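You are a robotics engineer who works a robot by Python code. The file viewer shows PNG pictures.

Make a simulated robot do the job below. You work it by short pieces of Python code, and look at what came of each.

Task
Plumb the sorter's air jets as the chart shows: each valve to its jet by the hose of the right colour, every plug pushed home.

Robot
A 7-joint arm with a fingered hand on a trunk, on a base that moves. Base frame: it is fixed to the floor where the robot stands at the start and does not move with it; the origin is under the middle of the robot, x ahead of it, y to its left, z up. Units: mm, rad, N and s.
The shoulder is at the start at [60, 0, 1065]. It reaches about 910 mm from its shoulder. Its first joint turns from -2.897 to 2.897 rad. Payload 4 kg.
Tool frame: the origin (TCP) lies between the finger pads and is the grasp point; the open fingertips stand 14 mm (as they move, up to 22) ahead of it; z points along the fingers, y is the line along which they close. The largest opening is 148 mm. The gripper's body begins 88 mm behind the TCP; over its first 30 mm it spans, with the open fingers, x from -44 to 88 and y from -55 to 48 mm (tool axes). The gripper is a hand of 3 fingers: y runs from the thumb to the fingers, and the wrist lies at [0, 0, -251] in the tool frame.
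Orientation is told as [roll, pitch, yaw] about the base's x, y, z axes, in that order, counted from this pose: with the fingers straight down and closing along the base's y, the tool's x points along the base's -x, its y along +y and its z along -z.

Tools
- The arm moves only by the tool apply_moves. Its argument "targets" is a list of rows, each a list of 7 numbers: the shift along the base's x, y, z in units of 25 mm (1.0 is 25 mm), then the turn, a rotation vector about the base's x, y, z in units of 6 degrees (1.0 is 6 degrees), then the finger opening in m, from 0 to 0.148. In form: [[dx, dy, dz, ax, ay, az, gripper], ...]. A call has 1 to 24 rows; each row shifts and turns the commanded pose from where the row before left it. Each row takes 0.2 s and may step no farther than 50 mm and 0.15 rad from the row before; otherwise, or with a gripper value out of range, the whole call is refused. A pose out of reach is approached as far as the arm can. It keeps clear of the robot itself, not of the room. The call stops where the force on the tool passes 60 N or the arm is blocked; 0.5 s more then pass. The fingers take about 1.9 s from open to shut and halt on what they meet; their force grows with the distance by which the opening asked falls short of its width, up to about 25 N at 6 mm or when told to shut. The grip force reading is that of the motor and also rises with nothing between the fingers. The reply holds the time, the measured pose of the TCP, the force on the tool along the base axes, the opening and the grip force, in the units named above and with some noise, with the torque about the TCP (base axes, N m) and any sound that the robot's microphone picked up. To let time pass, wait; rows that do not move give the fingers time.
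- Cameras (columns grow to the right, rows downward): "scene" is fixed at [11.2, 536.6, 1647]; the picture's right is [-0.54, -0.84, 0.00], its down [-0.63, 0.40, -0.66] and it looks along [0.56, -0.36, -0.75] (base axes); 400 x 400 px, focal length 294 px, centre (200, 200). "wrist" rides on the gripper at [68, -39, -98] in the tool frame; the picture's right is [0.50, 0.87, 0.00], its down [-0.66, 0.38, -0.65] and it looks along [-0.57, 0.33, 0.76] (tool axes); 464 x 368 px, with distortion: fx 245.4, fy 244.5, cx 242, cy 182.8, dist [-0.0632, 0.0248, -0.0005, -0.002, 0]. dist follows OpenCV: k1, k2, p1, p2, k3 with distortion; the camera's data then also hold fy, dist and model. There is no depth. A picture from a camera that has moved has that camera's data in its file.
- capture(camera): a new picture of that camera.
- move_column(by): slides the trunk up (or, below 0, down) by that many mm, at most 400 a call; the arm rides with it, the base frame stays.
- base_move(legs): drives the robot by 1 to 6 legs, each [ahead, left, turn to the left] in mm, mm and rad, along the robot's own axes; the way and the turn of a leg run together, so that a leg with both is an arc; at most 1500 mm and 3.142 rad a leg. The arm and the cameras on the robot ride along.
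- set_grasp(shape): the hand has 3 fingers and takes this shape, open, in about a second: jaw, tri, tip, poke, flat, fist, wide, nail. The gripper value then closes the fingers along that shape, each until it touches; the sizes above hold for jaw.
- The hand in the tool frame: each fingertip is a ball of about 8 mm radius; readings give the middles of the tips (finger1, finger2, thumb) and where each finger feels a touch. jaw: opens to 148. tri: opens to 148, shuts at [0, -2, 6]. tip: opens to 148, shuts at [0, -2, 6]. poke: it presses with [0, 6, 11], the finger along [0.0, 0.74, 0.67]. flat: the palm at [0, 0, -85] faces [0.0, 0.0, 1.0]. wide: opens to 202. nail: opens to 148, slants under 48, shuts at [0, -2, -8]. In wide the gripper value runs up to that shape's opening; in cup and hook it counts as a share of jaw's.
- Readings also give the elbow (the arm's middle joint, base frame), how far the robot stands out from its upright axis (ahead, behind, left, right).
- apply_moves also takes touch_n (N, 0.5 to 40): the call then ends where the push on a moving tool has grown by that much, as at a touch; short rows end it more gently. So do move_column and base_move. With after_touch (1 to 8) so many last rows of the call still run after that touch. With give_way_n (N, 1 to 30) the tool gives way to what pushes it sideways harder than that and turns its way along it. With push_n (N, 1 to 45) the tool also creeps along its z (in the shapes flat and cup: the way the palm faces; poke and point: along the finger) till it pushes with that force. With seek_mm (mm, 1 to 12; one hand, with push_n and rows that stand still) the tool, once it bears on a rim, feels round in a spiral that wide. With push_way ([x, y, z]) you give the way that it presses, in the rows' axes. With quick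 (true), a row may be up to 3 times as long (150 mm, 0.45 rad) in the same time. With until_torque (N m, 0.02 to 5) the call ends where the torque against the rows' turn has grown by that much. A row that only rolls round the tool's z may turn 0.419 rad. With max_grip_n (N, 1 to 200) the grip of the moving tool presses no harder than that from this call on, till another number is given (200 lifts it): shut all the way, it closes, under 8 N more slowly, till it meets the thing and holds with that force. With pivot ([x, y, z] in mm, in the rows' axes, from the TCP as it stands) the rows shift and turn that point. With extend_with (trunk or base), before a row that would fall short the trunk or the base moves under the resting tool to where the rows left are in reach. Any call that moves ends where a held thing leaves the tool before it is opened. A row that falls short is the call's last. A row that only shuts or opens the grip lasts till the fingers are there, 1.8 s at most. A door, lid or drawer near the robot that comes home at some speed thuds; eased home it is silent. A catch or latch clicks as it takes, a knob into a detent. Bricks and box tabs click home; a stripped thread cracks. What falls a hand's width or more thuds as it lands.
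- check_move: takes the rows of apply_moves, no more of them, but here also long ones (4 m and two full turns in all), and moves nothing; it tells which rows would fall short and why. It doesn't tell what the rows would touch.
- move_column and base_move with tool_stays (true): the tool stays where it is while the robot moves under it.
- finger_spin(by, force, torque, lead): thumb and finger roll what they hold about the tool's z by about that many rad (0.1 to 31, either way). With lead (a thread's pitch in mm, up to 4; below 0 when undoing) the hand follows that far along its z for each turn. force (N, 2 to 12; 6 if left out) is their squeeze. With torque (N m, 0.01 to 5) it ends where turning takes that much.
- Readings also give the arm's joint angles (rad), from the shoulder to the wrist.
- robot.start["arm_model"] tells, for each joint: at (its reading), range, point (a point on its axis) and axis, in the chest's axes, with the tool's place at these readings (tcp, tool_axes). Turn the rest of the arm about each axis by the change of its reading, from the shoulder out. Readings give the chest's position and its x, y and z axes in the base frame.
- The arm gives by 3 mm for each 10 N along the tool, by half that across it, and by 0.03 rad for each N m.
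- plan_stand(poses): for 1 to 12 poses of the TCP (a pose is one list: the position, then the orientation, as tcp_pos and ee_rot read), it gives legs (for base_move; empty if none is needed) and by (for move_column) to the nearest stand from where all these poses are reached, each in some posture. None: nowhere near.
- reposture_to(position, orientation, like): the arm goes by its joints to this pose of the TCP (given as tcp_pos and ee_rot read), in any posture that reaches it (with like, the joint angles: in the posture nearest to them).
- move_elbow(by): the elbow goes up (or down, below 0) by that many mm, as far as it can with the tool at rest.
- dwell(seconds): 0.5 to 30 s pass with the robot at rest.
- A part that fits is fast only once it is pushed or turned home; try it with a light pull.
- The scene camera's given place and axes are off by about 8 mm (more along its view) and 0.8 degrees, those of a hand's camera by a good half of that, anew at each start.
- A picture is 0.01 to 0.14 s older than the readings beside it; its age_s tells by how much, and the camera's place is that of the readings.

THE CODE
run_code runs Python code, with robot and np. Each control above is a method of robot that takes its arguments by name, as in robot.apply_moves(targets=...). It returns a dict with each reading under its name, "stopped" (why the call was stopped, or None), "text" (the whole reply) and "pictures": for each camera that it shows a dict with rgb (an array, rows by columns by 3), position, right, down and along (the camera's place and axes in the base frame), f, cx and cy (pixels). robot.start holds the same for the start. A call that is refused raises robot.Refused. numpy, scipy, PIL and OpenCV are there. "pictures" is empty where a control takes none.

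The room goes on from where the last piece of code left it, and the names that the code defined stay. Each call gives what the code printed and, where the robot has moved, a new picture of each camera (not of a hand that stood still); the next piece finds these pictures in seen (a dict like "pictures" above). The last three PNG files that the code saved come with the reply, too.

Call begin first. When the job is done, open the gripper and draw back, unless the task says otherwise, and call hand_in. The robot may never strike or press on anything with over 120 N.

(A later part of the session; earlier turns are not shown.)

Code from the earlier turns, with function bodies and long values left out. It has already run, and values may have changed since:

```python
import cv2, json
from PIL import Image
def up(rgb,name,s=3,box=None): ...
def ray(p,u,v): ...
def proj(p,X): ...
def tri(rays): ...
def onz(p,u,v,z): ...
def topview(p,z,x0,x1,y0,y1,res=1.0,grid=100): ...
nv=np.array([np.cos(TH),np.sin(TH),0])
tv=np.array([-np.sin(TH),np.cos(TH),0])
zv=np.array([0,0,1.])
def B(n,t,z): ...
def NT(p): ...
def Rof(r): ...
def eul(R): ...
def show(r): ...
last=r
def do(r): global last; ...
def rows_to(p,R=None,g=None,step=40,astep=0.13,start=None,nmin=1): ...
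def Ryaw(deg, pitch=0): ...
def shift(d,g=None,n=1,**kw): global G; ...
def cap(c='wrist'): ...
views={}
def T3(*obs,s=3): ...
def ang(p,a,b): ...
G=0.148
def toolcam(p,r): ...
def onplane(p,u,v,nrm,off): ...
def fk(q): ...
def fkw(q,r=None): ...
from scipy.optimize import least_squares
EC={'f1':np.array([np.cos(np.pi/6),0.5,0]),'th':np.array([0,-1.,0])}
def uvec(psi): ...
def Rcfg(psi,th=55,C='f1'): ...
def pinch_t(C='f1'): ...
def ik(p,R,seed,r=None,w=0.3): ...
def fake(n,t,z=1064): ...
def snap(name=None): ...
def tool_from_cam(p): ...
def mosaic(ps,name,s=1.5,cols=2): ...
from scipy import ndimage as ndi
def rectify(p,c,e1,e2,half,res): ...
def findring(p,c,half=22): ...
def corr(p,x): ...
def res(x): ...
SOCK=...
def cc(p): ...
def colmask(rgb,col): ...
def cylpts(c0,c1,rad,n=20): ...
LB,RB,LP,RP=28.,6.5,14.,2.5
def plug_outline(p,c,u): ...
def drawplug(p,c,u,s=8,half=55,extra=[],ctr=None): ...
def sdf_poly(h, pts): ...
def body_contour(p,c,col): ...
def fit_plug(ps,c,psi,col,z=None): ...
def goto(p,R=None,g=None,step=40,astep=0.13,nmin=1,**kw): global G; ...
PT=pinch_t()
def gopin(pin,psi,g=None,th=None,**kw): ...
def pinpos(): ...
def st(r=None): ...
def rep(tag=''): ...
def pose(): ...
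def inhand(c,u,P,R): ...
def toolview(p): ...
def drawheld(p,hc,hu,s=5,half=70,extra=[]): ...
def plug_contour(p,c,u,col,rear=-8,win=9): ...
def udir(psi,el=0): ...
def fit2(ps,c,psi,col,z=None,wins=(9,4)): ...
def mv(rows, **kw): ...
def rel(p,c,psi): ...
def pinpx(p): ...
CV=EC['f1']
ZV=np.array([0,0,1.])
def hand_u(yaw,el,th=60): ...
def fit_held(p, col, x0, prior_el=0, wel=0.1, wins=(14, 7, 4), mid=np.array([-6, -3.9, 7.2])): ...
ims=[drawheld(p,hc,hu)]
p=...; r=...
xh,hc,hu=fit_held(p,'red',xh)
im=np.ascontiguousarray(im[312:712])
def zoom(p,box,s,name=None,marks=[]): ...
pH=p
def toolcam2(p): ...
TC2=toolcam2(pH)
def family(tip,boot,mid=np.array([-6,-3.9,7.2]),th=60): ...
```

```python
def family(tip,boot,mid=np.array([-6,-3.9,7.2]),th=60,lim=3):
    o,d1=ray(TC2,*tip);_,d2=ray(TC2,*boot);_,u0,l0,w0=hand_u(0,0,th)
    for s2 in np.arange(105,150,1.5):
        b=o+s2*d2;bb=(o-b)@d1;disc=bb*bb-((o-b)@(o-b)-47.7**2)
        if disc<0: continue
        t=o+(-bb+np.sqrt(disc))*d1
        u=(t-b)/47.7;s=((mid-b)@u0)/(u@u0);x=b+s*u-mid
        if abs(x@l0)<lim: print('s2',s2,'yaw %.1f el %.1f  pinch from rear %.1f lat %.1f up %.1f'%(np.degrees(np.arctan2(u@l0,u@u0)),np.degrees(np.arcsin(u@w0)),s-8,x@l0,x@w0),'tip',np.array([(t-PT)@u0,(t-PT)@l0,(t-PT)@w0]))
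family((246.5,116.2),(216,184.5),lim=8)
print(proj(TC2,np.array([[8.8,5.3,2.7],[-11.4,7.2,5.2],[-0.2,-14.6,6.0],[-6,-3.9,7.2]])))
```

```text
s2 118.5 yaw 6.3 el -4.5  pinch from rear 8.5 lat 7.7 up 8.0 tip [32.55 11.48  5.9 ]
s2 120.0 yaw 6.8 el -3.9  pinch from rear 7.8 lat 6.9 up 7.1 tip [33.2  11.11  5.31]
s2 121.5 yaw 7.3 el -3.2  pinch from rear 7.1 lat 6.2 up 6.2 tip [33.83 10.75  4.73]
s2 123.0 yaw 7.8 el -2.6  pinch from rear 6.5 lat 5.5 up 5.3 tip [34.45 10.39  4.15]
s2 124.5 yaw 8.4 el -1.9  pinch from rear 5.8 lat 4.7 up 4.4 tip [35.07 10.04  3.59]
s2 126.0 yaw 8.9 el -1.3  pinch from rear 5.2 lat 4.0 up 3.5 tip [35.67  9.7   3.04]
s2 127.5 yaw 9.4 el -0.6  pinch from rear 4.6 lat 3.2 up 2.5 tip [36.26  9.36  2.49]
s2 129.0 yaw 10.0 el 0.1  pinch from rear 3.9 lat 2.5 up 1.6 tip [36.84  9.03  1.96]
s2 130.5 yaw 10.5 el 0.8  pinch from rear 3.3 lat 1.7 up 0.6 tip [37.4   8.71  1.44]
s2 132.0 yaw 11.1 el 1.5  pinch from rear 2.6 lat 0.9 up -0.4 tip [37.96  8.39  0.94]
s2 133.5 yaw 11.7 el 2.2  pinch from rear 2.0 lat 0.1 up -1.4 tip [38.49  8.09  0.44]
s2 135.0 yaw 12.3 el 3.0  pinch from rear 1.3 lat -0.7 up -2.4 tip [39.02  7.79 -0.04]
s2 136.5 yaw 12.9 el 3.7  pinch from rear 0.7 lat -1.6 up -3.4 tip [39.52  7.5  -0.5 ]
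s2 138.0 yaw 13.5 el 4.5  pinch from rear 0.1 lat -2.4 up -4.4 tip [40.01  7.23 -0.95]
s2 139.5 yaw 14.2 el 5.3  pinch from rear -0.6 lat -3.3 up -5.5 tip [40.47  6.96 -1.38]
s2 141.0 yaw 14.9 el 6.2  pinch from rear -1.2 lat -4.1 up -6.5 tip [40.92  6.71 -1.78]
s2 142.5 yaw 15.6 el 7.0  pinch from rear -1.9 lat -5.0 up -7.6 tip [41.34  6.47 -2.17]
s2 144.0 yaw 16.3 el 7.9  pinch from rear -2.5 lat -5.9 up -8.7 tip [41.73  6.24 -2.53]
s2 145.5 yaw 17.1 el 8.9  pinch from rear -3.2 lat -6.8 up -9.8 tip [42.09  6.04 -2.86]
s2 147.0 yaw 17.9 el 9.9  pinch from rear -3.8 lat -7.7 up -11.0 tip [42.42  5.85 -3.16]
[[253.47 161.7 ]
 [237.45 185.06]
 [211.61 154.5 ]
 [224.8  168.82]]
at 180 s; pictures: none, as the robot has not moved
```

```python
def held_from_px(tip,boot,mid=np.array([-6,-3.9,7.2]),th=60,lat0=0.3):
    o,d1=ray(TC2,*tip);_,d2=ray(TC2,*boot);_,u0,l0,w0=hand_u(0,0,th);best=None
    for s2 in np.arange(110,150,0.1):
        b=o+s2*d2;bb=(o-b)@d1;disc=bb*bb-((o-b)@(o-b)-47.7**2)
        if disc<0: continue
        t=o+(-bb+np.sqrt(disc))*d1;u=(t-b)/47.7;s=((mid-b)@u0)/(u@u0);x=b+s*u-mid
        e=(x@l0-lat0)**2+0.3*(x@w0+1)**2
        if best is None or e<best[0]: best=(e,t,u,s-8,x)
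    e,t,u,s,x=best
    print('held: yaw %.1f el %.1f from rear %.1f lat %.1f up %.1f'%(np.degrees(np.arctan2(u@l0,u@u0)),np.degrees(np.arcsin(u@w0)),s,x@l0,x@w0))
    return t,u
ht,hu=held_from_px((246.5,116.2),(216,184.5))
def Rfor(hu,th=60):
    _,u0,l0,w0=hand_u(0,0,th);l=np.cross(w0,hu);l/=np.linalg.norm(l);w=np.cross(hu,l)
    return np.stack([nv,tv,zv],1)@np.stack([hu,l,w],1).T
def tipworld():
    P,R=pose();return P+R@ht
def ringfit(p,S):
    # outer-edge circle fit on the rectified face, robust to the pin in front
    im,a=rectify(cc(p),S,-tv,-zv,18,0.2);g=cv2.GaussianBlur(im.astype(np.float32).mean(2),(0,0),1.5)
    sat=(im.max(2).astype(float)-im.min(2))/(im.max(2)+1.)
    ctr=np.zeros(2)
    for it in range(3):
        pts=[]
        for an in np.linspace(0,2*np.pi,90,endpoint=False):
            rr=np.arange(6.5,14,0.1);xy=ctr+rr[:,None]*[np.cos(an),np.sin(an)];ij=(xy+18)/0.2
            v=ndi.map_coordinates(g,[ij[:,1],ij[:,0]],order=1,mode='nearest');sv=ndi.map_coordinates(sat,[ij[:,1],ij[:,0]],order=1,mode='nearest')
            dv=np.gradient(v);k=np.argmax(dv)
            if dv[k]>1.5 and sv[max(0,k-12):k+12].max()<0.3: pts.append(xy[k])
        pts=np.array(pts)
        if len(pts)<12: return None
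        s=least_squares(lambda c:np.linalg.norm(pts-c,axis=1)-9.9,ctr,loss='cauchy',f_scale=0.25);ctr=s.x
    return S-tv*ctr[0]-zv*ctr[1],int((np.abs(s.fun)<0.4).sum())
def offset(p,S):
    a,R=tool_from_cam(p);rf=ringfit(p,S)
    Sx=S if rf is None else rf[0]
    d=NT(Sx)-NT(a+R@ht);d[0]-=2.3
    print('ring',None if rf is None else (NT(rf[0]),rf[1]),'tip->hole (gap,t,z)',d);return d
S=SOCK['1'];Rin=Rfor(hu)
r=goto(S-(8+2.3)*nv-Rin@ht,Rin,step=8,astep=0.06);p=snap();st();print(pinpx(p));d=offset(p,S)
a,R=tool_from_cam(p)
zoom(p,(200,90,280,200),9,'z.png',marks=list(proj(cc(p),np.array([a+R@ht,a+R@(ht-47.7*hu),a+R@(ht+(d[0]+2.3)*hu)]))));
```

```text
held: yaw 11.5 el 2.0 from rear 2.2 lat 0.3 up -1.0
t 182.1 stop None pin [774.15  45.87 844.76] psi -11.6 th 58.3 roll 0.3 F [-0.17 -0.04  0.35] T [ 0.03 -0.   -0.01] op 14.1 gf 3.0 tips [[8.8, 5.3, 2.7], [-11.4, 7.5, 4.7], [-0.2, -14.6, 6.0]]
   > touch: [-, [-9.2, 2.2, 7.3], [-2.7, -8.6, 7.1]]
[244.79 119.67 100.  ]
ring (array([823.2 ,  45.52, 841.71]), 79) tip->hole (gap,t,z) [ 7.03 -0.48 -2.58]
at 182 s; pictures: scene, wrist, z.png
```

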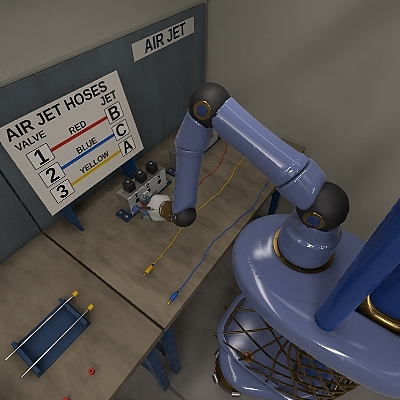

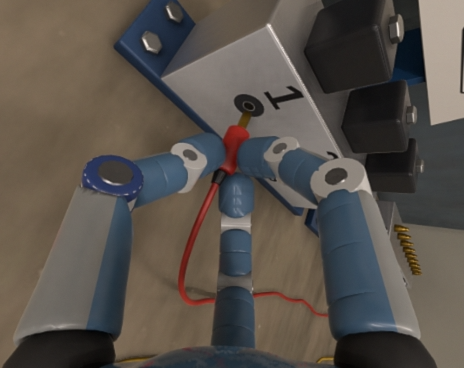

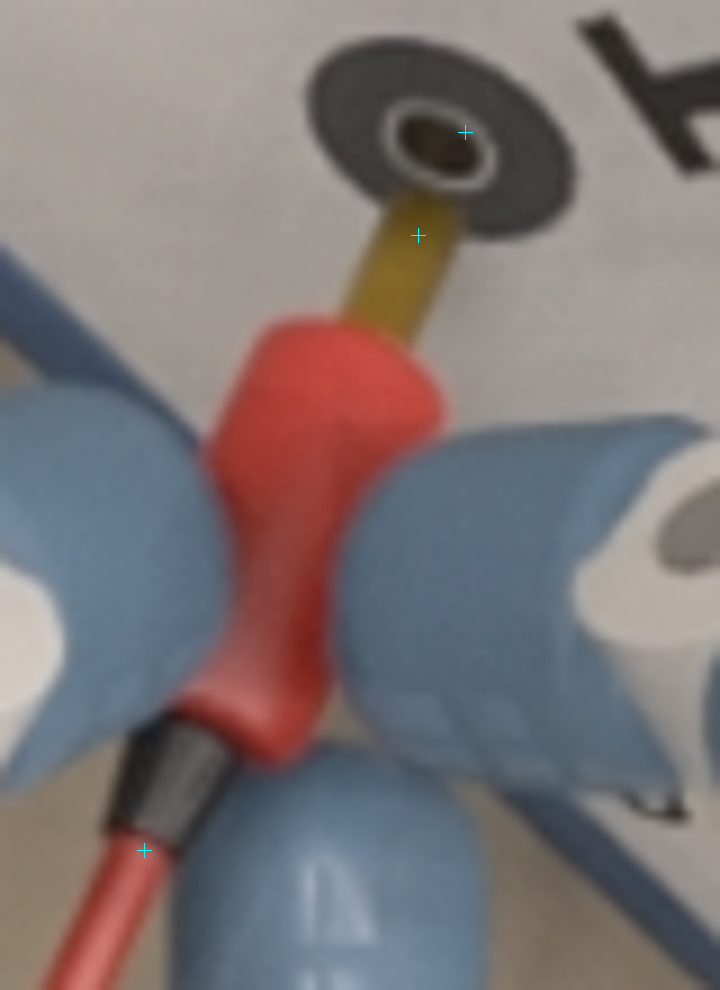

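```python
r=shift(B(4,-0.5,-2.4),n=2);p=cap();d=offset(p,S)
def zm(p):
    a,R=tool_from_cam(p)
    return zoom(p,(200,90,280,200),6,None,marks=list(proj(cc(p),np.array([a+R@ht,a+R@(ht-47.7*hu)]))))
ims=[zm(p)]
c_=np.where(np.abs(d[1:])>0.8,d[1:],0)
r=shift(B(d[0]+1.5,*c_),n=3,touch_n=1.5);st();p=cap();d=offset(p,S);ims.append(zm(p))
if r['stopped'] is None:
    r=shift(B(8,0,0),n=8,touch_n=1.8);st();p=cap();d=offset(p,S);ims.append(zm(p))
mosaic(ims,'m.png',1,cols=3)
```

```text
ring (array([823.2 ,  45.41, 840.29]), 78) tip->hole (gap,t,z) [ 3.45 -0.39  0.09]
t 183.9 stop None pin [782.58  46.62 841.  ] psi -11.6 th 58.3 roll 0.2 F [ 0.31  0.52 -0.6 ] T [ 0.01  0.03 -0.04] op 14.1 gf 2.3 tips [[8.8, 5.3, 2.7], [-11.4, 7.5, 4.7], [-0.2, -14.6, 6.0]]
   > touch: [-, [-9.6, 2.1, 8.5], [-2.6, -9.2, 7.5]]
ring (array([823.2 ,  45.38, 840.82]), 78) tip->hole (gap,t,z) [-2.1  -0.93  1.12]
t 185.3 stop stopped in row 4: the force on the tool changed by as much as was asked; the commanded pose now lies on the row's line, as far along as the tool got pin [783.81  46.56 840.64] psi -11.6 th 58.3 roll 0.3 F [-0.83  0.64  0.8 ] T [-0.01 -0.02  0.01] op 14.1 gf 2.7 tips [[8.8, 5.3, 2.7], [-11.4, 7.5, 4.7], [-0.2, -14.6, 6.0]]
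   > touch: [-, [-9.1, 1.8, 6.7], [-3.3, -8.9, 7.3]]
   > stopped in row 4: the force on the tool changed by as much as was asked; the commanded pose now lies on the row's line, as far along as the tool got
ring (array([823.2 ,  45.51, 840.85]), 77) tip->hole (gap,t,z) [-3.31 -0.64  1.55]
at 185 s; pictures: scene, wrist, m.png
```

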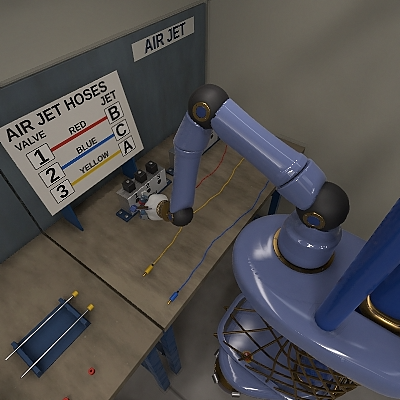

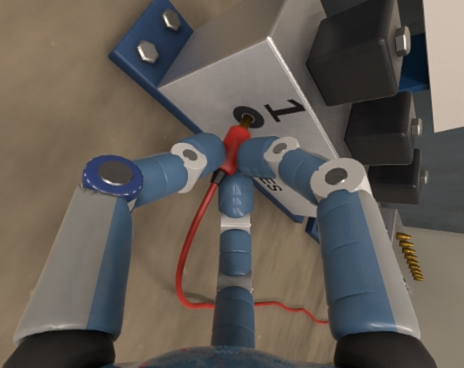

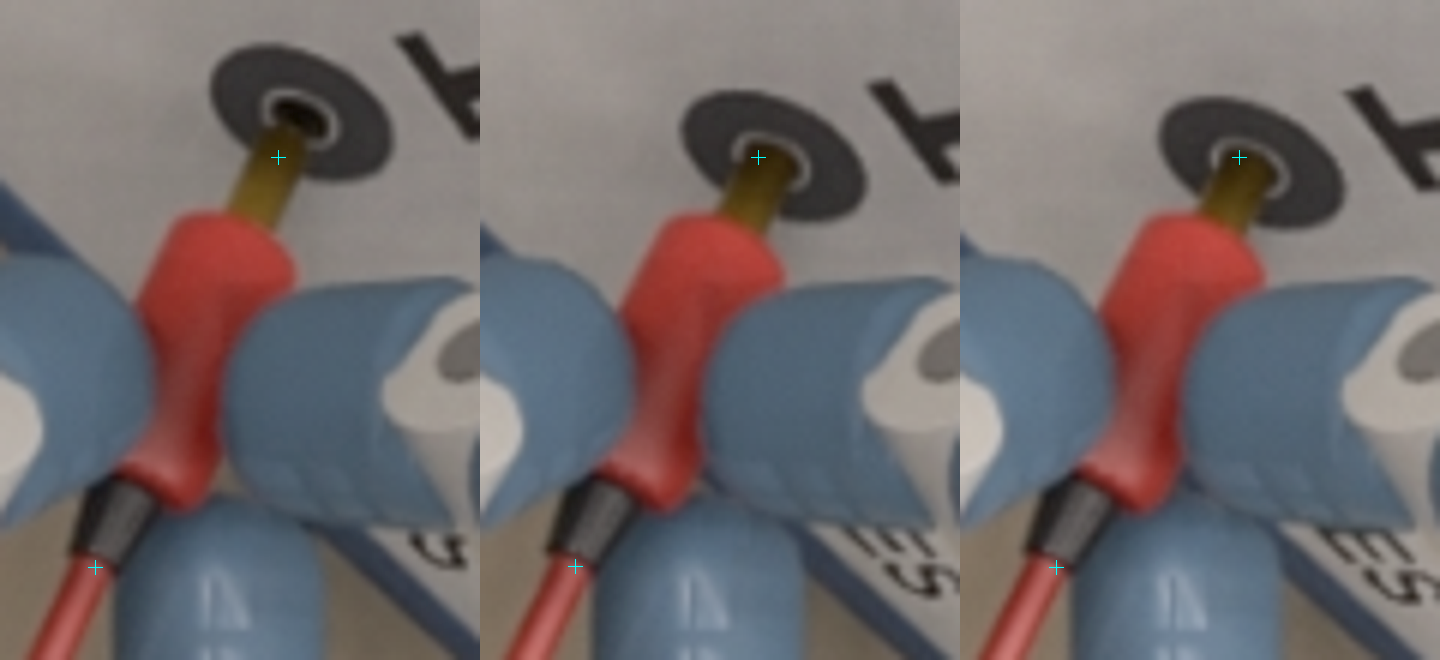

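```python
def brief(tag=''):
    r=last;print(tag,'F',NT(r.get('mean force',r['wrist_force'])),'op',r['opening'],'gf',r['grasp_force'],r.get('touch'),r['stopped'],[l for l in r['text'].split('\n') if 'sound' in l or 'heard' in l or 'click' in l])
def step(d,g=None,hold=3):
    global G
    if g is not None: G=g
    return do(robot.apply_moves(targets=[list(np.asarray(d)/25)+[0,0,0,G]]+[[0,0,0,0,0,0,G]]*hold))
ims=[]
for i in range(4):
    r=step(B(1.5,0,0.3 if i<2 else 0));brief(i);p=cap();d=offset(p,S);ims.append(zm(p))
    if -NT(r['mean force'])[0]>5 or r['stopped']: break
mosaic(ims,'m.png',0.8,cols=4)
```

```text
0 F [-2.9   0.15 -0.19] op 14.4 gf 4.4 [None, [-8.5, 2.0, 7.1], [-3.0, -10.4, 7.8]] None []
ring (array([823.2 ,  45.84, 841.57]), 76) tip->hole (gap,t,z) [-3.69 -0.33  0.47]
1 F [-3.05  0.25 -0.19] op 14.2 gf 6.9 [None, [-8.9, 2.0, 7.1], [-2.4, -8.9, 7.1]] None []
ring (array([823.2 ,  44.24, 841.44]), 77) tip->hole (gap,t,z) [-4.72  0.23 -0.71]
2 F [-3.4  -0.39 -0.01] op 13.6 gf 4.7 [None, [-9.5, 2.5, 6.1], [-3.7, -9.0, 6.7]] None []
ring (array([823.2 ,  46.49, 840.94]), 77) tip->hole (gap,t,z) [-5.9   0.37  0.28]
3 F [-4.72  0.28 -0.04] op 13.4 gf 4.7 [None, [-9.5, 1.9, 7.2], [-3.0, -8.5, 7.0]] None []
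ring (array([823.2 ,  45.59, 842.65]), 76) tip->hole (gap,t,z) [-7.27  0.59  0.36]
at 190 s; pictures: scene, wrist, m.png
```

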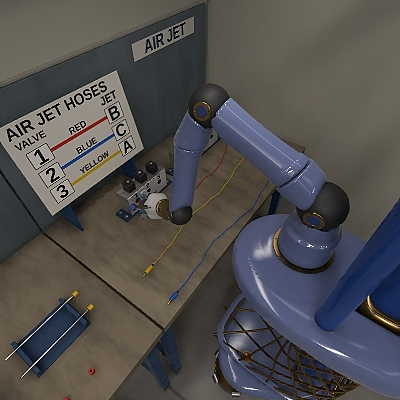

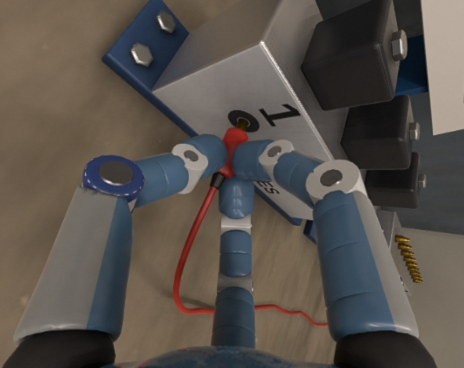

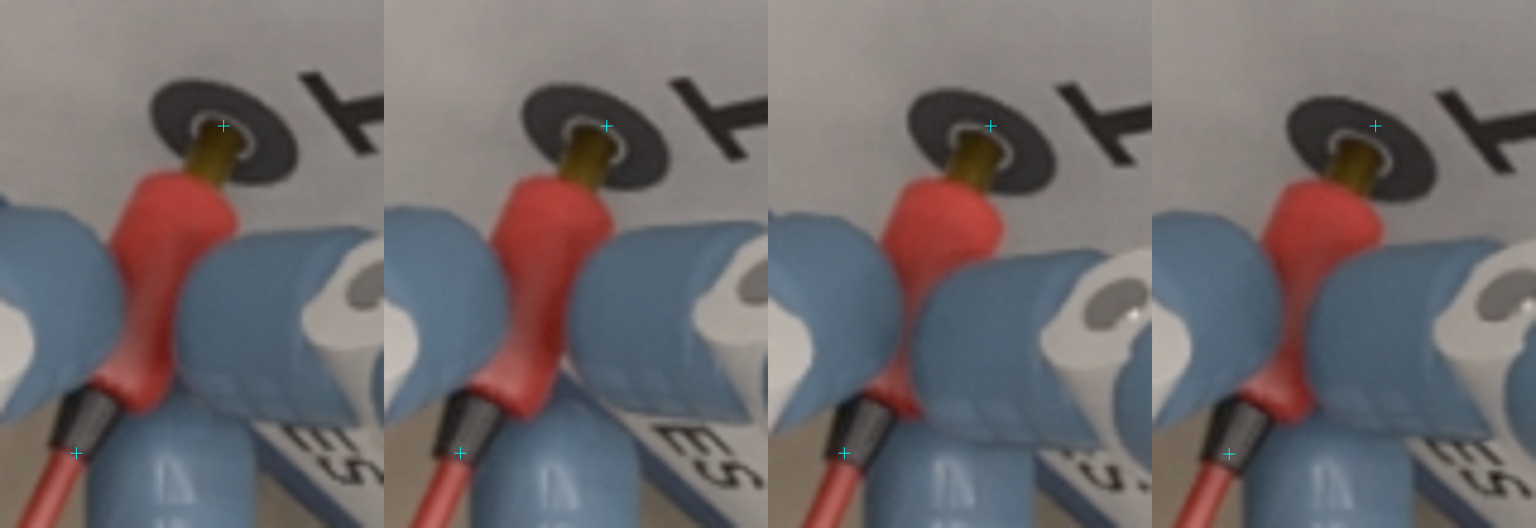

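```python
ims=[]
for i in range(6):
    r=step(B(1.5,0,0));brief(i);p=cap();d=offset(p,S);ims.append(zm(p))
    if -NT(r['mean force'])[0]>9 or r['stopped']: break
mosaic(ims,'m.png',0.8,cols=3);st()
```

```text
0 F [-5.21 -0.42  0.86] op 14.3 gf 8.2 [None, [-11.0, 1.5, 6.3], [-3.2, -9.1, 7.3]] None []
ring (array([823.2 ,  46.9 , 842.22]), 72) tip->hole (gap,t,z) [-11.     0.83   0.83]
1 F [-3.41  0.76  1.82] op 14.2 gf 1.8 [None, [-10.7, 1.5, 6.0], [-2.7, -8.3, 8.1]] None []
ring (array([823.2 ,  45.84, 840.99]), 59) tip->hole (gap,t,z) [-11.6   -0.65  -1.38]
2 F [-3.88  1.4   1.43] op 13.5 gf 4.9 [None, [-9.6, 2.1, 4.9], [-3.6, -7.9, 7.5]] None []
ring (array([823.2 ,  46.4 , 840.72]), 73) tip->hole (gap,t,z) [-13.29  -0.74  -0.05]
3 F [-3.52  1.63  2.78] op 13.0 gf 3.5 [None, [-10.2, 2.1, 6.6], [-2.8, -9.0, 8.3]] None []
ring (array([823.2 ,  46.16, 841.05]), 54) tip->hole (gap,t,z) [-15.35  -0.38  -0.9 ]
4 F [-3.04  0.31  1.27] op 12.5 gf 2.4 [None, [-10.3, 2.7, 5.2], [-2.8, -7.8, 7.1]] None []
ring (array([823.2 ,  46.79, 841.9 ]), 57) tip->hole (gap,t,z) [-16.88  -0.69   0.24]
5 F [-2.36  0.68  1.65] op 13.5 gf 2.3 [None, [-9.9, 3.4, 5.4], [-2.5, -8.4, 7.4]] None []
ring (array([823.2 ,  45.38, 841.76]), 57) tip->hole (gap,t,z) [-18.6   -0.94   0.31]
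t 198.2 stop None pin [799.52  46.45 841.81] psi -11.5 th 58.2 roll 0.2 F [-2.36  0.68  1.65] T [0.   0.01 0.02] op 13.5 gf 2.3 tips [[6.4, 2.8, 1.6], [-8.5, 9.1, 3.4], [0.2, -12.7, 4.9]]
   > touch: [-, [-9.9, 3.4, 5.4], [-2.5, -8.4, 7.4]]
at 198 s; pictures: scene, wrist, m.png
```

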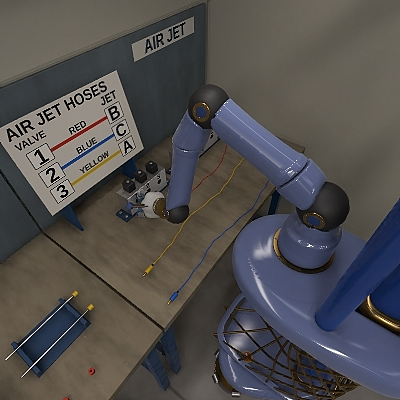

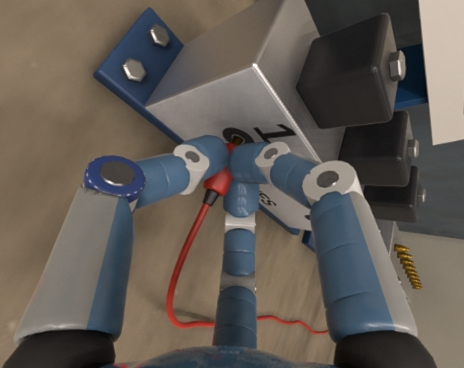

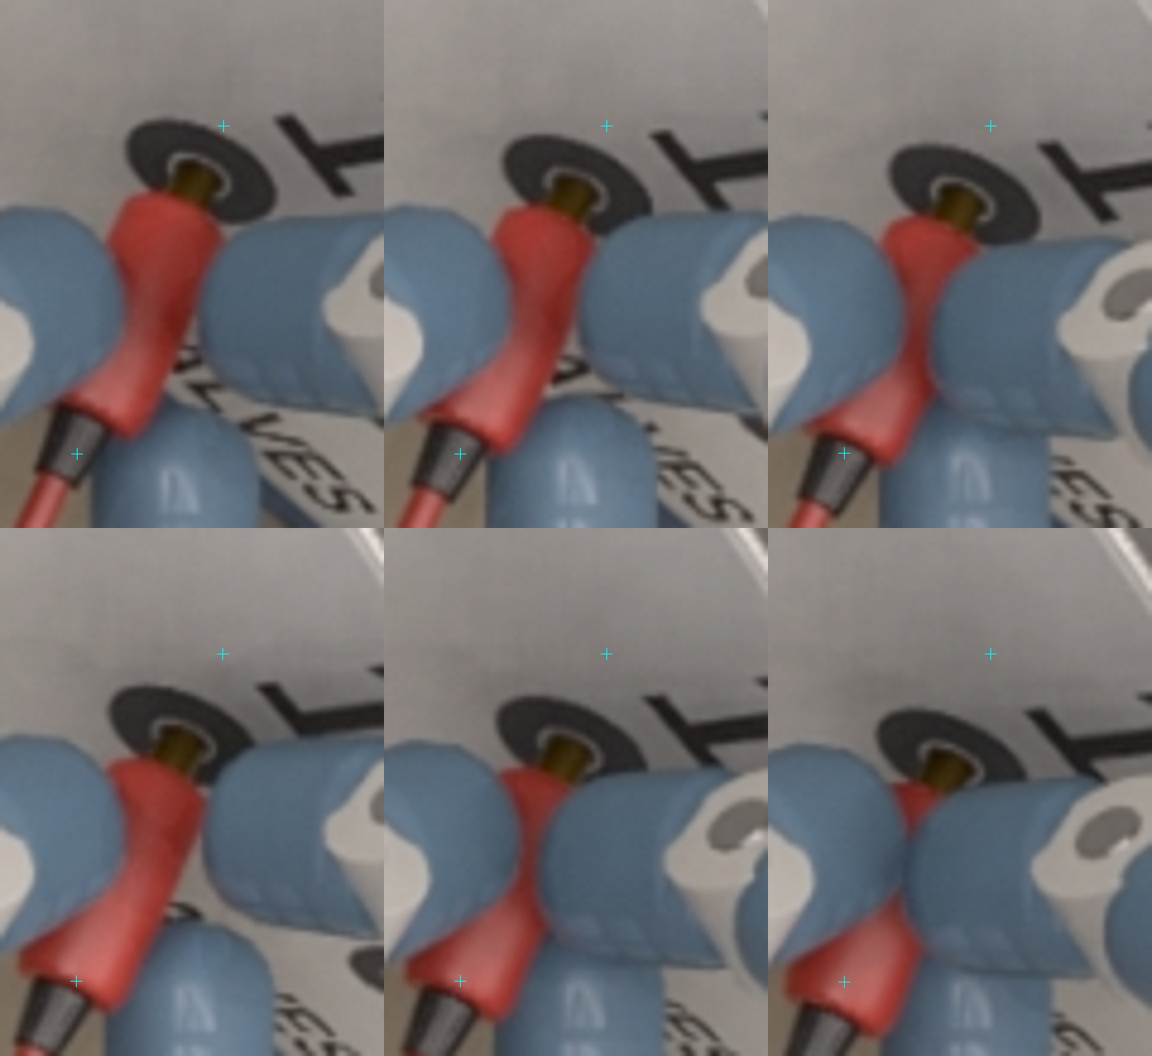

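```python
r=step(B(0,0,0),g=0.021,hold=4);brief()
p=cap();ims=[zoom(p,(180,90,300,220),5)]
r=step(B(-8,0,0),hold=1);r=step(B(-4,0,0),g=0.032,hold=4);brief()
p=snap();ims.append(zoom(p,(180,90,300,220),5));st();d=offset(p,S)
mosaic(ims,'m.png',1)
```

```text
F [-0.57  0.03  0.89] op 19.9 gf 0.2 None None []
 F [-0.14 -0.09  0.02] op 31.7 gf 0.0 None None []
t 201.9 stop None pin [788.14  45.76 841.61] psi -11.5 th 58.2 roll 0.3 F [-0.13 -0.09  0.15] T [ 0.   -0.02 -0.03] op 31.7 gf 0.0 tips [[21.6, 11.8, 6.3], [-20.2, 11.6, 5.9], [-0.6, -24.5, 6.4]]
ring (array([823.2 ,  45.27, 841.48]), 70) tip->hole (gap,t,z) [-6.87 -0.32 -0.19]
at 202 s; pictures: scene, wrist, m.png
```

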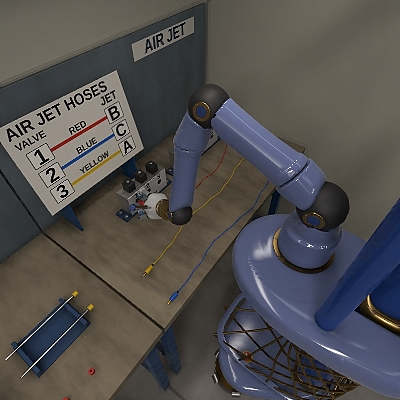

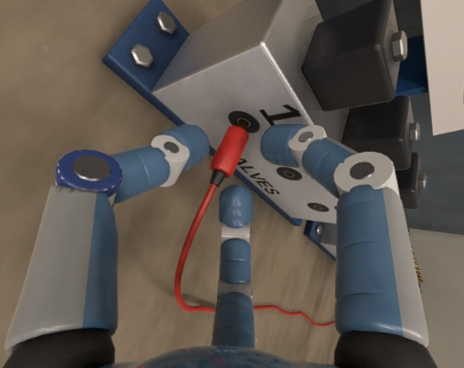

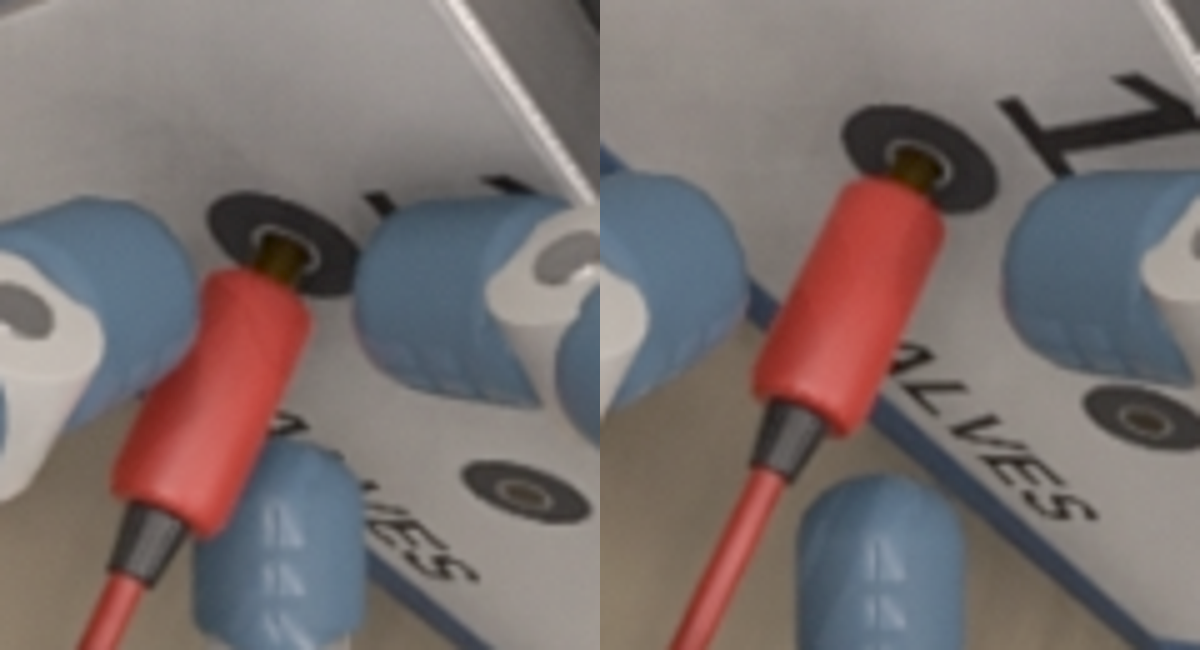

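```python
CT=np.array([0,0,6.])
def goct(c,th,psi=0,g=None,**kw):
    R=Rcfg(psi,th);return goto(c-R@CT,R,g,**kw)
def ctpos():
    P,R=pose();return P+R@CT
def depth_fit(p,S,col,d0=6):
    rf=ringfit(p,S);Sx=S if rf is None else rf[0]
    x=np.array([d0,0,0.])
    def geo(x):
        u=udir(x[1],x[2]);return Sx-(LP-x[0]+LB/2)*u,u
    for win in (8,4):
        c,u=geo(x);ct=plug_contour(p,c,u,col,rear=-9,win=win)
        def f(x):
            c,u=geo(x);h=plug_outline(cc(p),c,u)[0];return np.r_[sdf_poly(h.astype(float),ct),x[1]*.5,x[2]*.5]
        s=least_squares(f,x,loss='cauchy',f_scale=0.5,jac=lambda x:np.stack([(f(x+d)-f(x-d))/0.2 for d in np.eye(3)*0.1],1));x=s.x
    return x,*geo(x)
x,c,u=depth_fit(p,S,'red');print(x)
ims=[drawplug(p,c,u,s=5,half=60)]
tgt=S-(14-x[0]+28-8)*nv
print(robot.check_move(targets=rows_to(tgt-Rcfg(0,80)@CT,Rcfg(0,80),0.032))['text'])
r=goct(tgt-1.5*nv+3*zv,70,step=8,astep=0.06);brief()
r=goct(tgt,80,step=8,astep=0.06);p=snap();st();print(NT(ctpos()-tgt),last['joint angles'])
x,c,u=depth_fit(p,S,'red');print(x)
ims.append(drawplug(p,c,u,s=5,half=60))
mosaic(ims,'m.png',1)
```

```text
[ 5.22 -6.4  -5.93]
every row is in reach
fingertips at the last pose, as now bent (base frame): [[729.0, 328.0, 867.0], [731.0, 306.0, 831.0], [716.0, 345.0, 831.0]]
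 F [ 0.42 -0.59 -0.1 ] op 31.2 gf 0.0 None None []
t 204.9 stop None pin [793.14  45.54 832.71] psi -0.1 th 79.7 roll 0.0 F [-0.29  0.29  0.11] T [-0.    0.05  0.  ] op 31.2 gf 0.0 tips [[21.6, 11.8, 6.3], [-20.2, 11.6, 5.9], [-0.6, -24.5, 6.4]]
[ 0.19 -0.16 -1.17] [-0.026, 1.264, 0.183, 2.079, 0.108, -1.602, 0.892]
[ 6.34 -2.53  0.17]
at 205 s; pictures: scene, wrist, m.png
```

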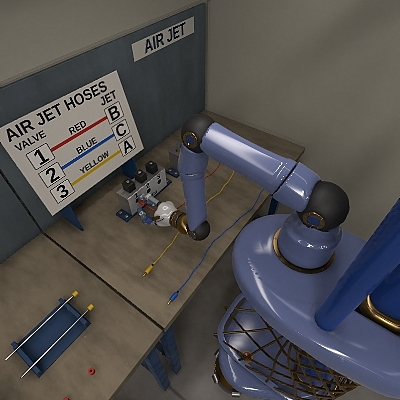

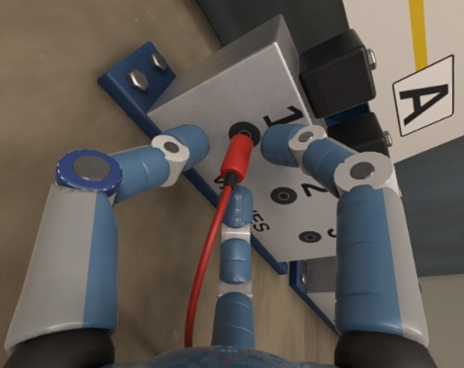

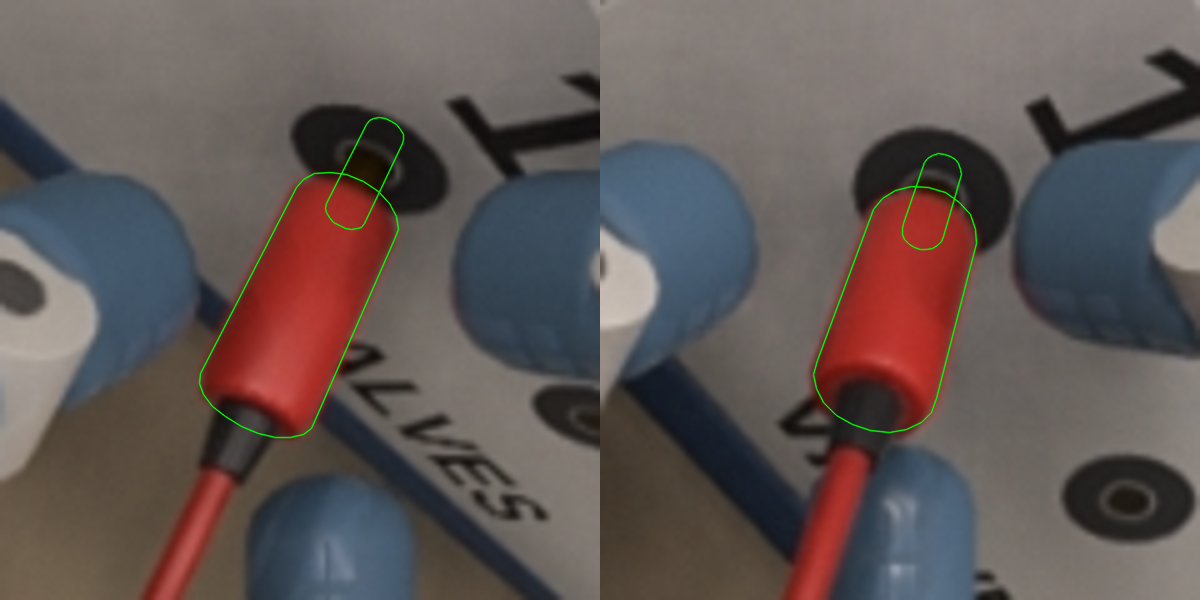

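```python
r=step(B(0,0.3,1.0),g=0.018,hold=4);brief()
r=step(B(0,0,0),g=0.011,hold=5);brief()
r=step(B(0,0,0),g=0.0,hold=5);brief();st()
p=snap();ims=[zoom(p,(180,90,300,220),4)]
for i in range(9):
    F=NT(last['mean force']) if 'mean force' in last else np.zeros(3)
    lat=np.clip(F[1:]*0.12,-0.6,0.6)*(np.abs(F[1:])>1.5)
    r=step(B(1.5,*lat));brief('%d n=%.1f'%(i,NT(ctpos())[0]))
    if i%2==1: ims.append(zoom(cap(),(180,90,300,220),4))
    if -NT(r['mean force'])[0]>16 or r['stopped']: break
ims.append(zoom(cap(),(180,90,300,220),4))
mosaic(ims,'m.png',1,cols=3);print(last['text'])
```

```text
F [ 0.15 -0.28 -0.09] op 19.3 gf 6.0 [[6.5, 2.7, 4.9], [-6.4, 2.6, 3.2], [-0.6, -8.0, 2.7]] None []
 F [ 0.38 -0.38  0.32] op 18.8 gf 17.6 [[5.9, 2.3, 4.3], [-4.0, 1.7, 3.3], [0.2, -8.6, 3.7]] None []
 F [ 0.6  -0.21  0.16] op 18.9 gf 17.1 [[5.4, 2.5, 3.7], [-6.1, 3.4, 3.4], [0.5, -8.6, 2.1]] None []
t 209.1 stop None pin [793.29  46.72 833.27] psi -0.1 th 79.7 roll 0.0 F [ 0.6  -0.21  0.16] T [-0.02 -0.    0.01] op 18.9 gf 17.1 tips [[10.5, 4.5, 3.2], [-9.5, 4.9, 2.5], [0.2, -14.5, 3.8]]
   > touch: [[5.4, 2.5, 3.7], [-6.1, 3.4, 3.4], [0.5, -8.6, 2.1]]
0 n=795.9 F [-1.55 -0.43  0.11] op 19.1 gf 17.7 [[5.3, 1.3, 3.9], [-5.5, 2.9, 3.0], [0.6, -8.8, 3.1]] None []
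1 n=796.5 F [-4.44 -0.86 -0.23] op 20.0 gf 25.4 [[6.3, 1.1, 3.1], [-5.6, 3.0, 2.5], [0.5, -8.3, 3.1]] None []
2 n=797.0 F [-6.06 -0.68  0.68] op 20.0 gf 24.5 [[6.0, 1.9, 2.4], [-4.3, 2.5, 3.0], [0.5, -8.7, 3.2]] None []
3 n=797.0 F [-7.31 -1.02  0.4 ] op 20.0 gf 25.0 [[5.6, 2.2, 2.0], [-5.3, 3.2, 3.1], [-0.8, -8.3, 3.0]] None []
4 n=797.9 F [-9.29  0.01  0.67] op 20.0 gf 25.2 [[5.5, 2.1, 3.7], [-5.3, 2.6, 2.8], [0.3, -8.7, 3.1]] None []
5 n=799.2 F [-11.57   0.14   1.16] op 20.0 gf 25.3 [[6.1, 1.6, 2.8], [-4.9, 3.9, 2.2], [-0.5, -8.7, 3.2]] None []
6 n=799.5 F [-12.65  -0.41   0.2 ] op 20.0 gf 25.2 [[6.0, 1.9, 3.5], [-5.7, 3.6, 3.3], [0.5, -9.1, 2.2]] None []
7 n=802.6 F [-9.93  0.23  0.2 ] op 20.1 gf 24.8 [[6.4, 1.7, 3.1], [-4.9, 3.0, 2.9], [0.3, -8.9, 2.6]] None ['heard: snap']
8 n=802.5 F [-10.35  -0.61   0.08] op 20.1 gf 25.1 [[6.0, 1.5, 3.7], [-4.7, 2.8, 3.2], [-0.2, -8.8, 2.8]] None []
clock: 218.1
tcp_pos: [727.4, 327.3, 843.9]
ee_rot: [1.24, 1.022, -1.486]
wrist_force: [-9.4, -5.0, 0.1]
mean force: [-9.44, -4.28, 0.08]
wrist_torque: [0.03, -0.02, 0.05]
opening: 20.1
grasp_force: 25.1
shape: jaw
fingertips: [[9.9, 5.0, 2.7], [-9.5, 4.9, 2.5], [1.0, -12.7, 3.0]]
touch: [[6.0, 1.5, 3.7], [-4.7, 2.8, 3.2], [-0.2, -8.8, 2.8]]
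joint angles: [-0.024, 1.265, 0.18, 2.053, 0.099, -1.583, 0.888]
elbow: [536.0, 200.6, 1205.9]
joints allow a turn about the tool's z of: [3.316, -5.061]
trunk travel left (down, up): [-574.0, 16.0]
robot x, y, heading: [176.3, 43.6, 0.355]
stands out: [629.0, 353.0, 328.0, 298.0]
chest position: [175.6, 44.7, 1139.4]
chest axes: [[0.9351, 0.3543, 0.0008], [-0.3543, 0.9351, 0.0], [-0.0007, -0.0003, 1.0]]
at 218 s; pictures: scene, wrist, m.png
```

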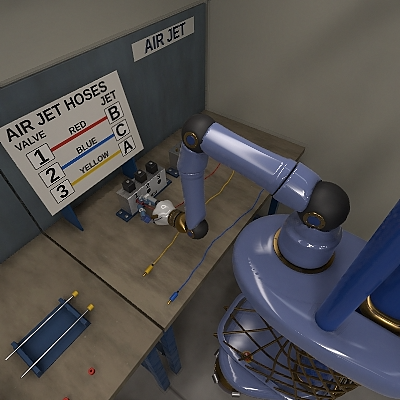

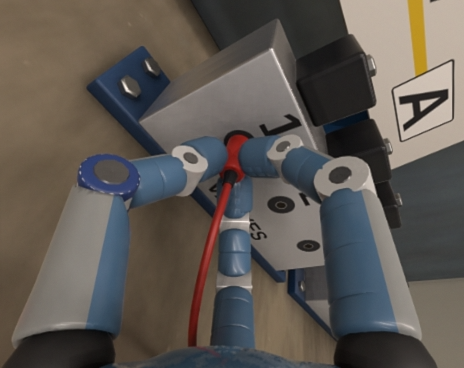

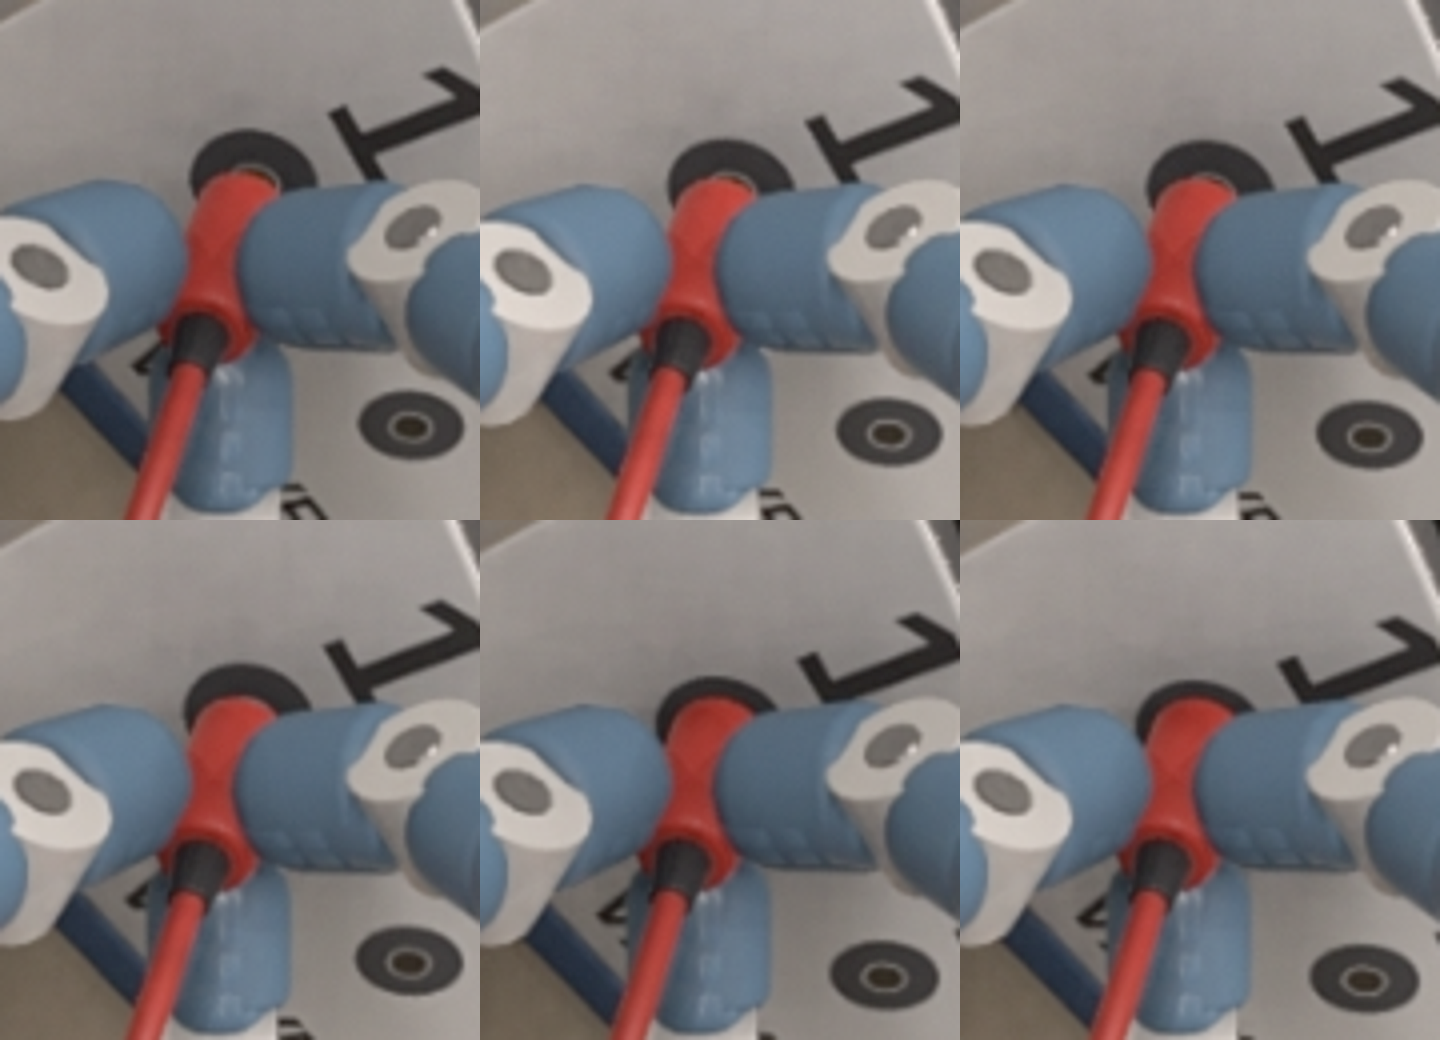

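```python
for i in range(4):
    r=step(B(1.2,0,0));brief('%d n=%.1f'%(i,NT(ctpos())[0]))
    if -NT(r['mean force'])[0]>16.5 or r['stopped']: break
for i in range(8):
    F=NT(last['mean force'])[0]
    if F>1.5: break
    r=step(B(-max(1.0,min(3.0,-F*0.3)),0,0));brief('back n=%.1f'%(NT(ctpos())[0]))
r=step(B(0,0,0),g=0.032,hold=5);brief()
p=snap();x,c,u=depth_fit(p,S,'red',d0=13);print(x);ims=[drawplug(p,c,u,s=5,half=60)]
r=goct(ctpos()-10*nv+9*zv,58,step=8,astep=0.06)
p=snap();x,c,u=depth_fit(p,S,'red',d0=13);print(x);ims.append(zoom(p,(180,80,300,200),5))
mosaic(ims,'m.png',1)
```

```text
0 n=802.7 F [-11.86  -1.36   0.19] op 20.1 gf 25.0 [[5.6, 1.9, 3.3], [-4.7, 3.5, 3.5], [0.0, -8.6, 3.2]] None []
1 n=802.9 F [-14.31  -1.37   0.04] op 20.1 gf 25.0 [[6.0, 2.2, 2.6], [-6.3, 3.2, 2.1], [-0.5, -8.2, 3.0]] None []
2 n=803.4 F [-17.13  -2.53   0.32] op 20.2 gf 25.3 [[5.9, 2.6, 3.2], [-5.1, 3.2, 2.0], [-0.2, -8.0, 3.1]] None []
back n=803.2 F [-12.8   -1.2    0.19] op 20.2 gf 25.1 [[5.9, 2.2, 3.0], [-5.6, 2.2, 3.1], [-0.6, -8.6, 3.7]] None []
back n=802.7 F [-5.45  0.37  0.1 ] op 20.1 gf 24.9 [[5.6, 1.8, 3.6], [-5.8, 3.3, 3.3], [-0.1, -8.6, 3.0]] None []
back n=802.4 F [-2.72 -1.25 -0.11] op 19.6 gf 24.6 [[6.7, 2.3, 2.7], [-5.5, 2.5, 3.2], [-0.3, -7.2, 3.2]] None []
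back n=802.3 F [-1.28 -1.5  -0.07] op 19.9 gf 17.8 [[6.5, 1.8, 4.4], [-4.3, 3.0, 2.8], [0.3, -9.2, 3.2]] None []
back n=802.2 F [-0.88 -1.3  -0.66] op 19.9 gf 17.1 [[6.3, 2.2, 3.9], [-5.4, 2.6, 3.2], [1.7, -9.5, 2.5]] None []
back n=802.5 F [ 2.03 -1.01  0.24] op 19.8 gf 25.6 [[5.2, 1.7, 4.1], [-5.7, 2.2, 3.2], [0.4, -8.3, 3.0]] None []
 F [ 0.5  -0.37  0.09] op 31.3 gf 0.1 None None []
[15.36 -2.57 -2.87]
[14.77 -0.88 -0.65]
at 231 s; pictures: scene, wrist, m.png
```

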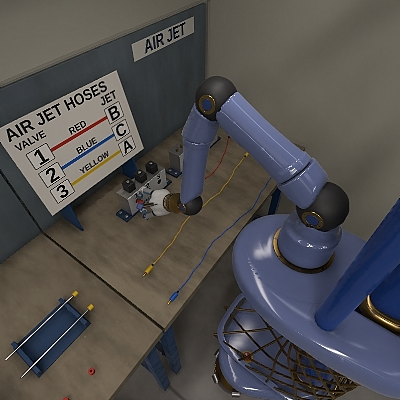

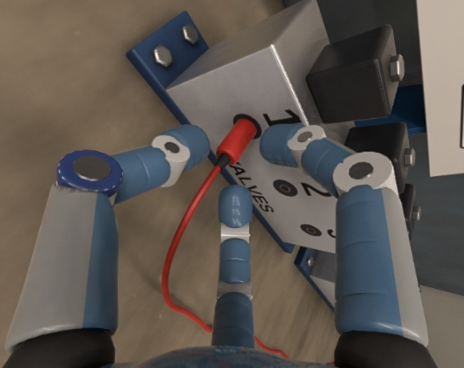

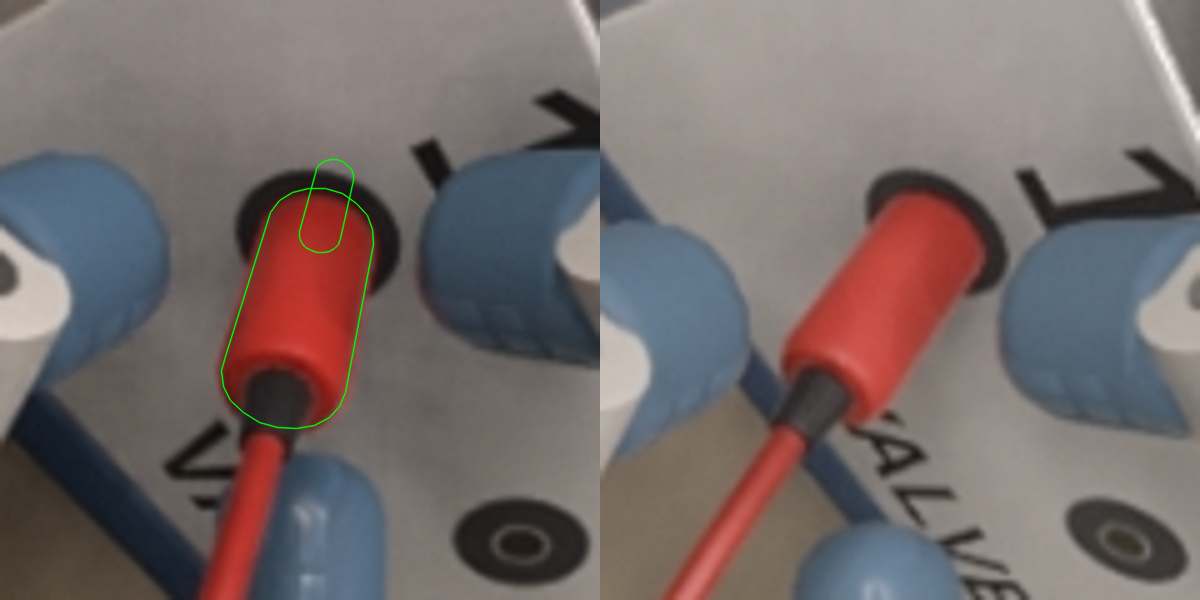

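```python
r=shift(B(-15,0,25),n=3);r=gopin(B(745,45,935),0,g=0.06,step=25);st()
up(cap('scene')['rgb'],'s.png',4,(90,110,320,320))
r=do(robot.base_move(legs=[[0,-240,0]]));print(r['robot x, y, heading'],NT(list(r['robot x, y, heading'][:2])+[0]),r['stands out'],r['stopped'])
jv=[]
r=gopin(B(745,-300,900),0,g=0.12,step=30);p=snap();jv.append(p);st()
r=gopin(B(745,-400,900),0,step=30);p=snap();jv.append(p);st()
r=gopin(B(700,-480,930),-55,step=30);p=snap();jv.append(p);st()
mosaic(jv,'m.png',1.5)
```

```text
t 233.6 stop None pin [741.81  44.66 934.07] psi -0.3 th 59.9 roll -0.3 F [-0.76  1.36 -0.3 ] T [-0.02  0.02 -0.01] op 58.7 gf 0.0 tips [[33.8, 19.2, 5.9], [-33.1, 19.1, 5.8], [-0.1, -38.3, 6.2]]
[261.6, -173.8, 0.353] [ 181.94 -256.01    0.  ] [593.0, 353.0, 329.0, 318.0] None
t 237.4 stop None pin [ 744.13 -300.06  900.9 ] psi 0.2 th 60.0 roll -0.0 F [ 0.29  0.06 -0.44] T [ 0.01 -0.    0.01] op 120.3 gf 0.0 tips [[58.7, 34.3, 5.9], [-58.9, 33.5, 6.2], [-0.8, -68.0, 6.1]]
t 239.1 stop None pin [ 743.72 -400.69  899.59] psi 0.1 th 60.0 roll -0.0 F [ 0.03 -0.06  0.04] T [-0.01 -0.01  0.  ] op 120.3 gf 0.1 tips [[58.7, 34.3, 5.9], [-58.9, 33.5, 6.2], [-0.8, -68.0, 6.1]]
t 241.6 stop None pin [ 701.24 -480.49  929.87] psi -55.2 th 59.9 roll 0.2 F [0.13 0.24 0.25] T [ 0.01  0.01 -0.02] op 120.3 gf 0.1 tips [[58.7, 34.3, 5.9], [-58.9, 33.5, 6.2], [-0.8, -68.0, 6.1]]
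at 242 s; pictures: scene, wrist, s.png, m.png
```

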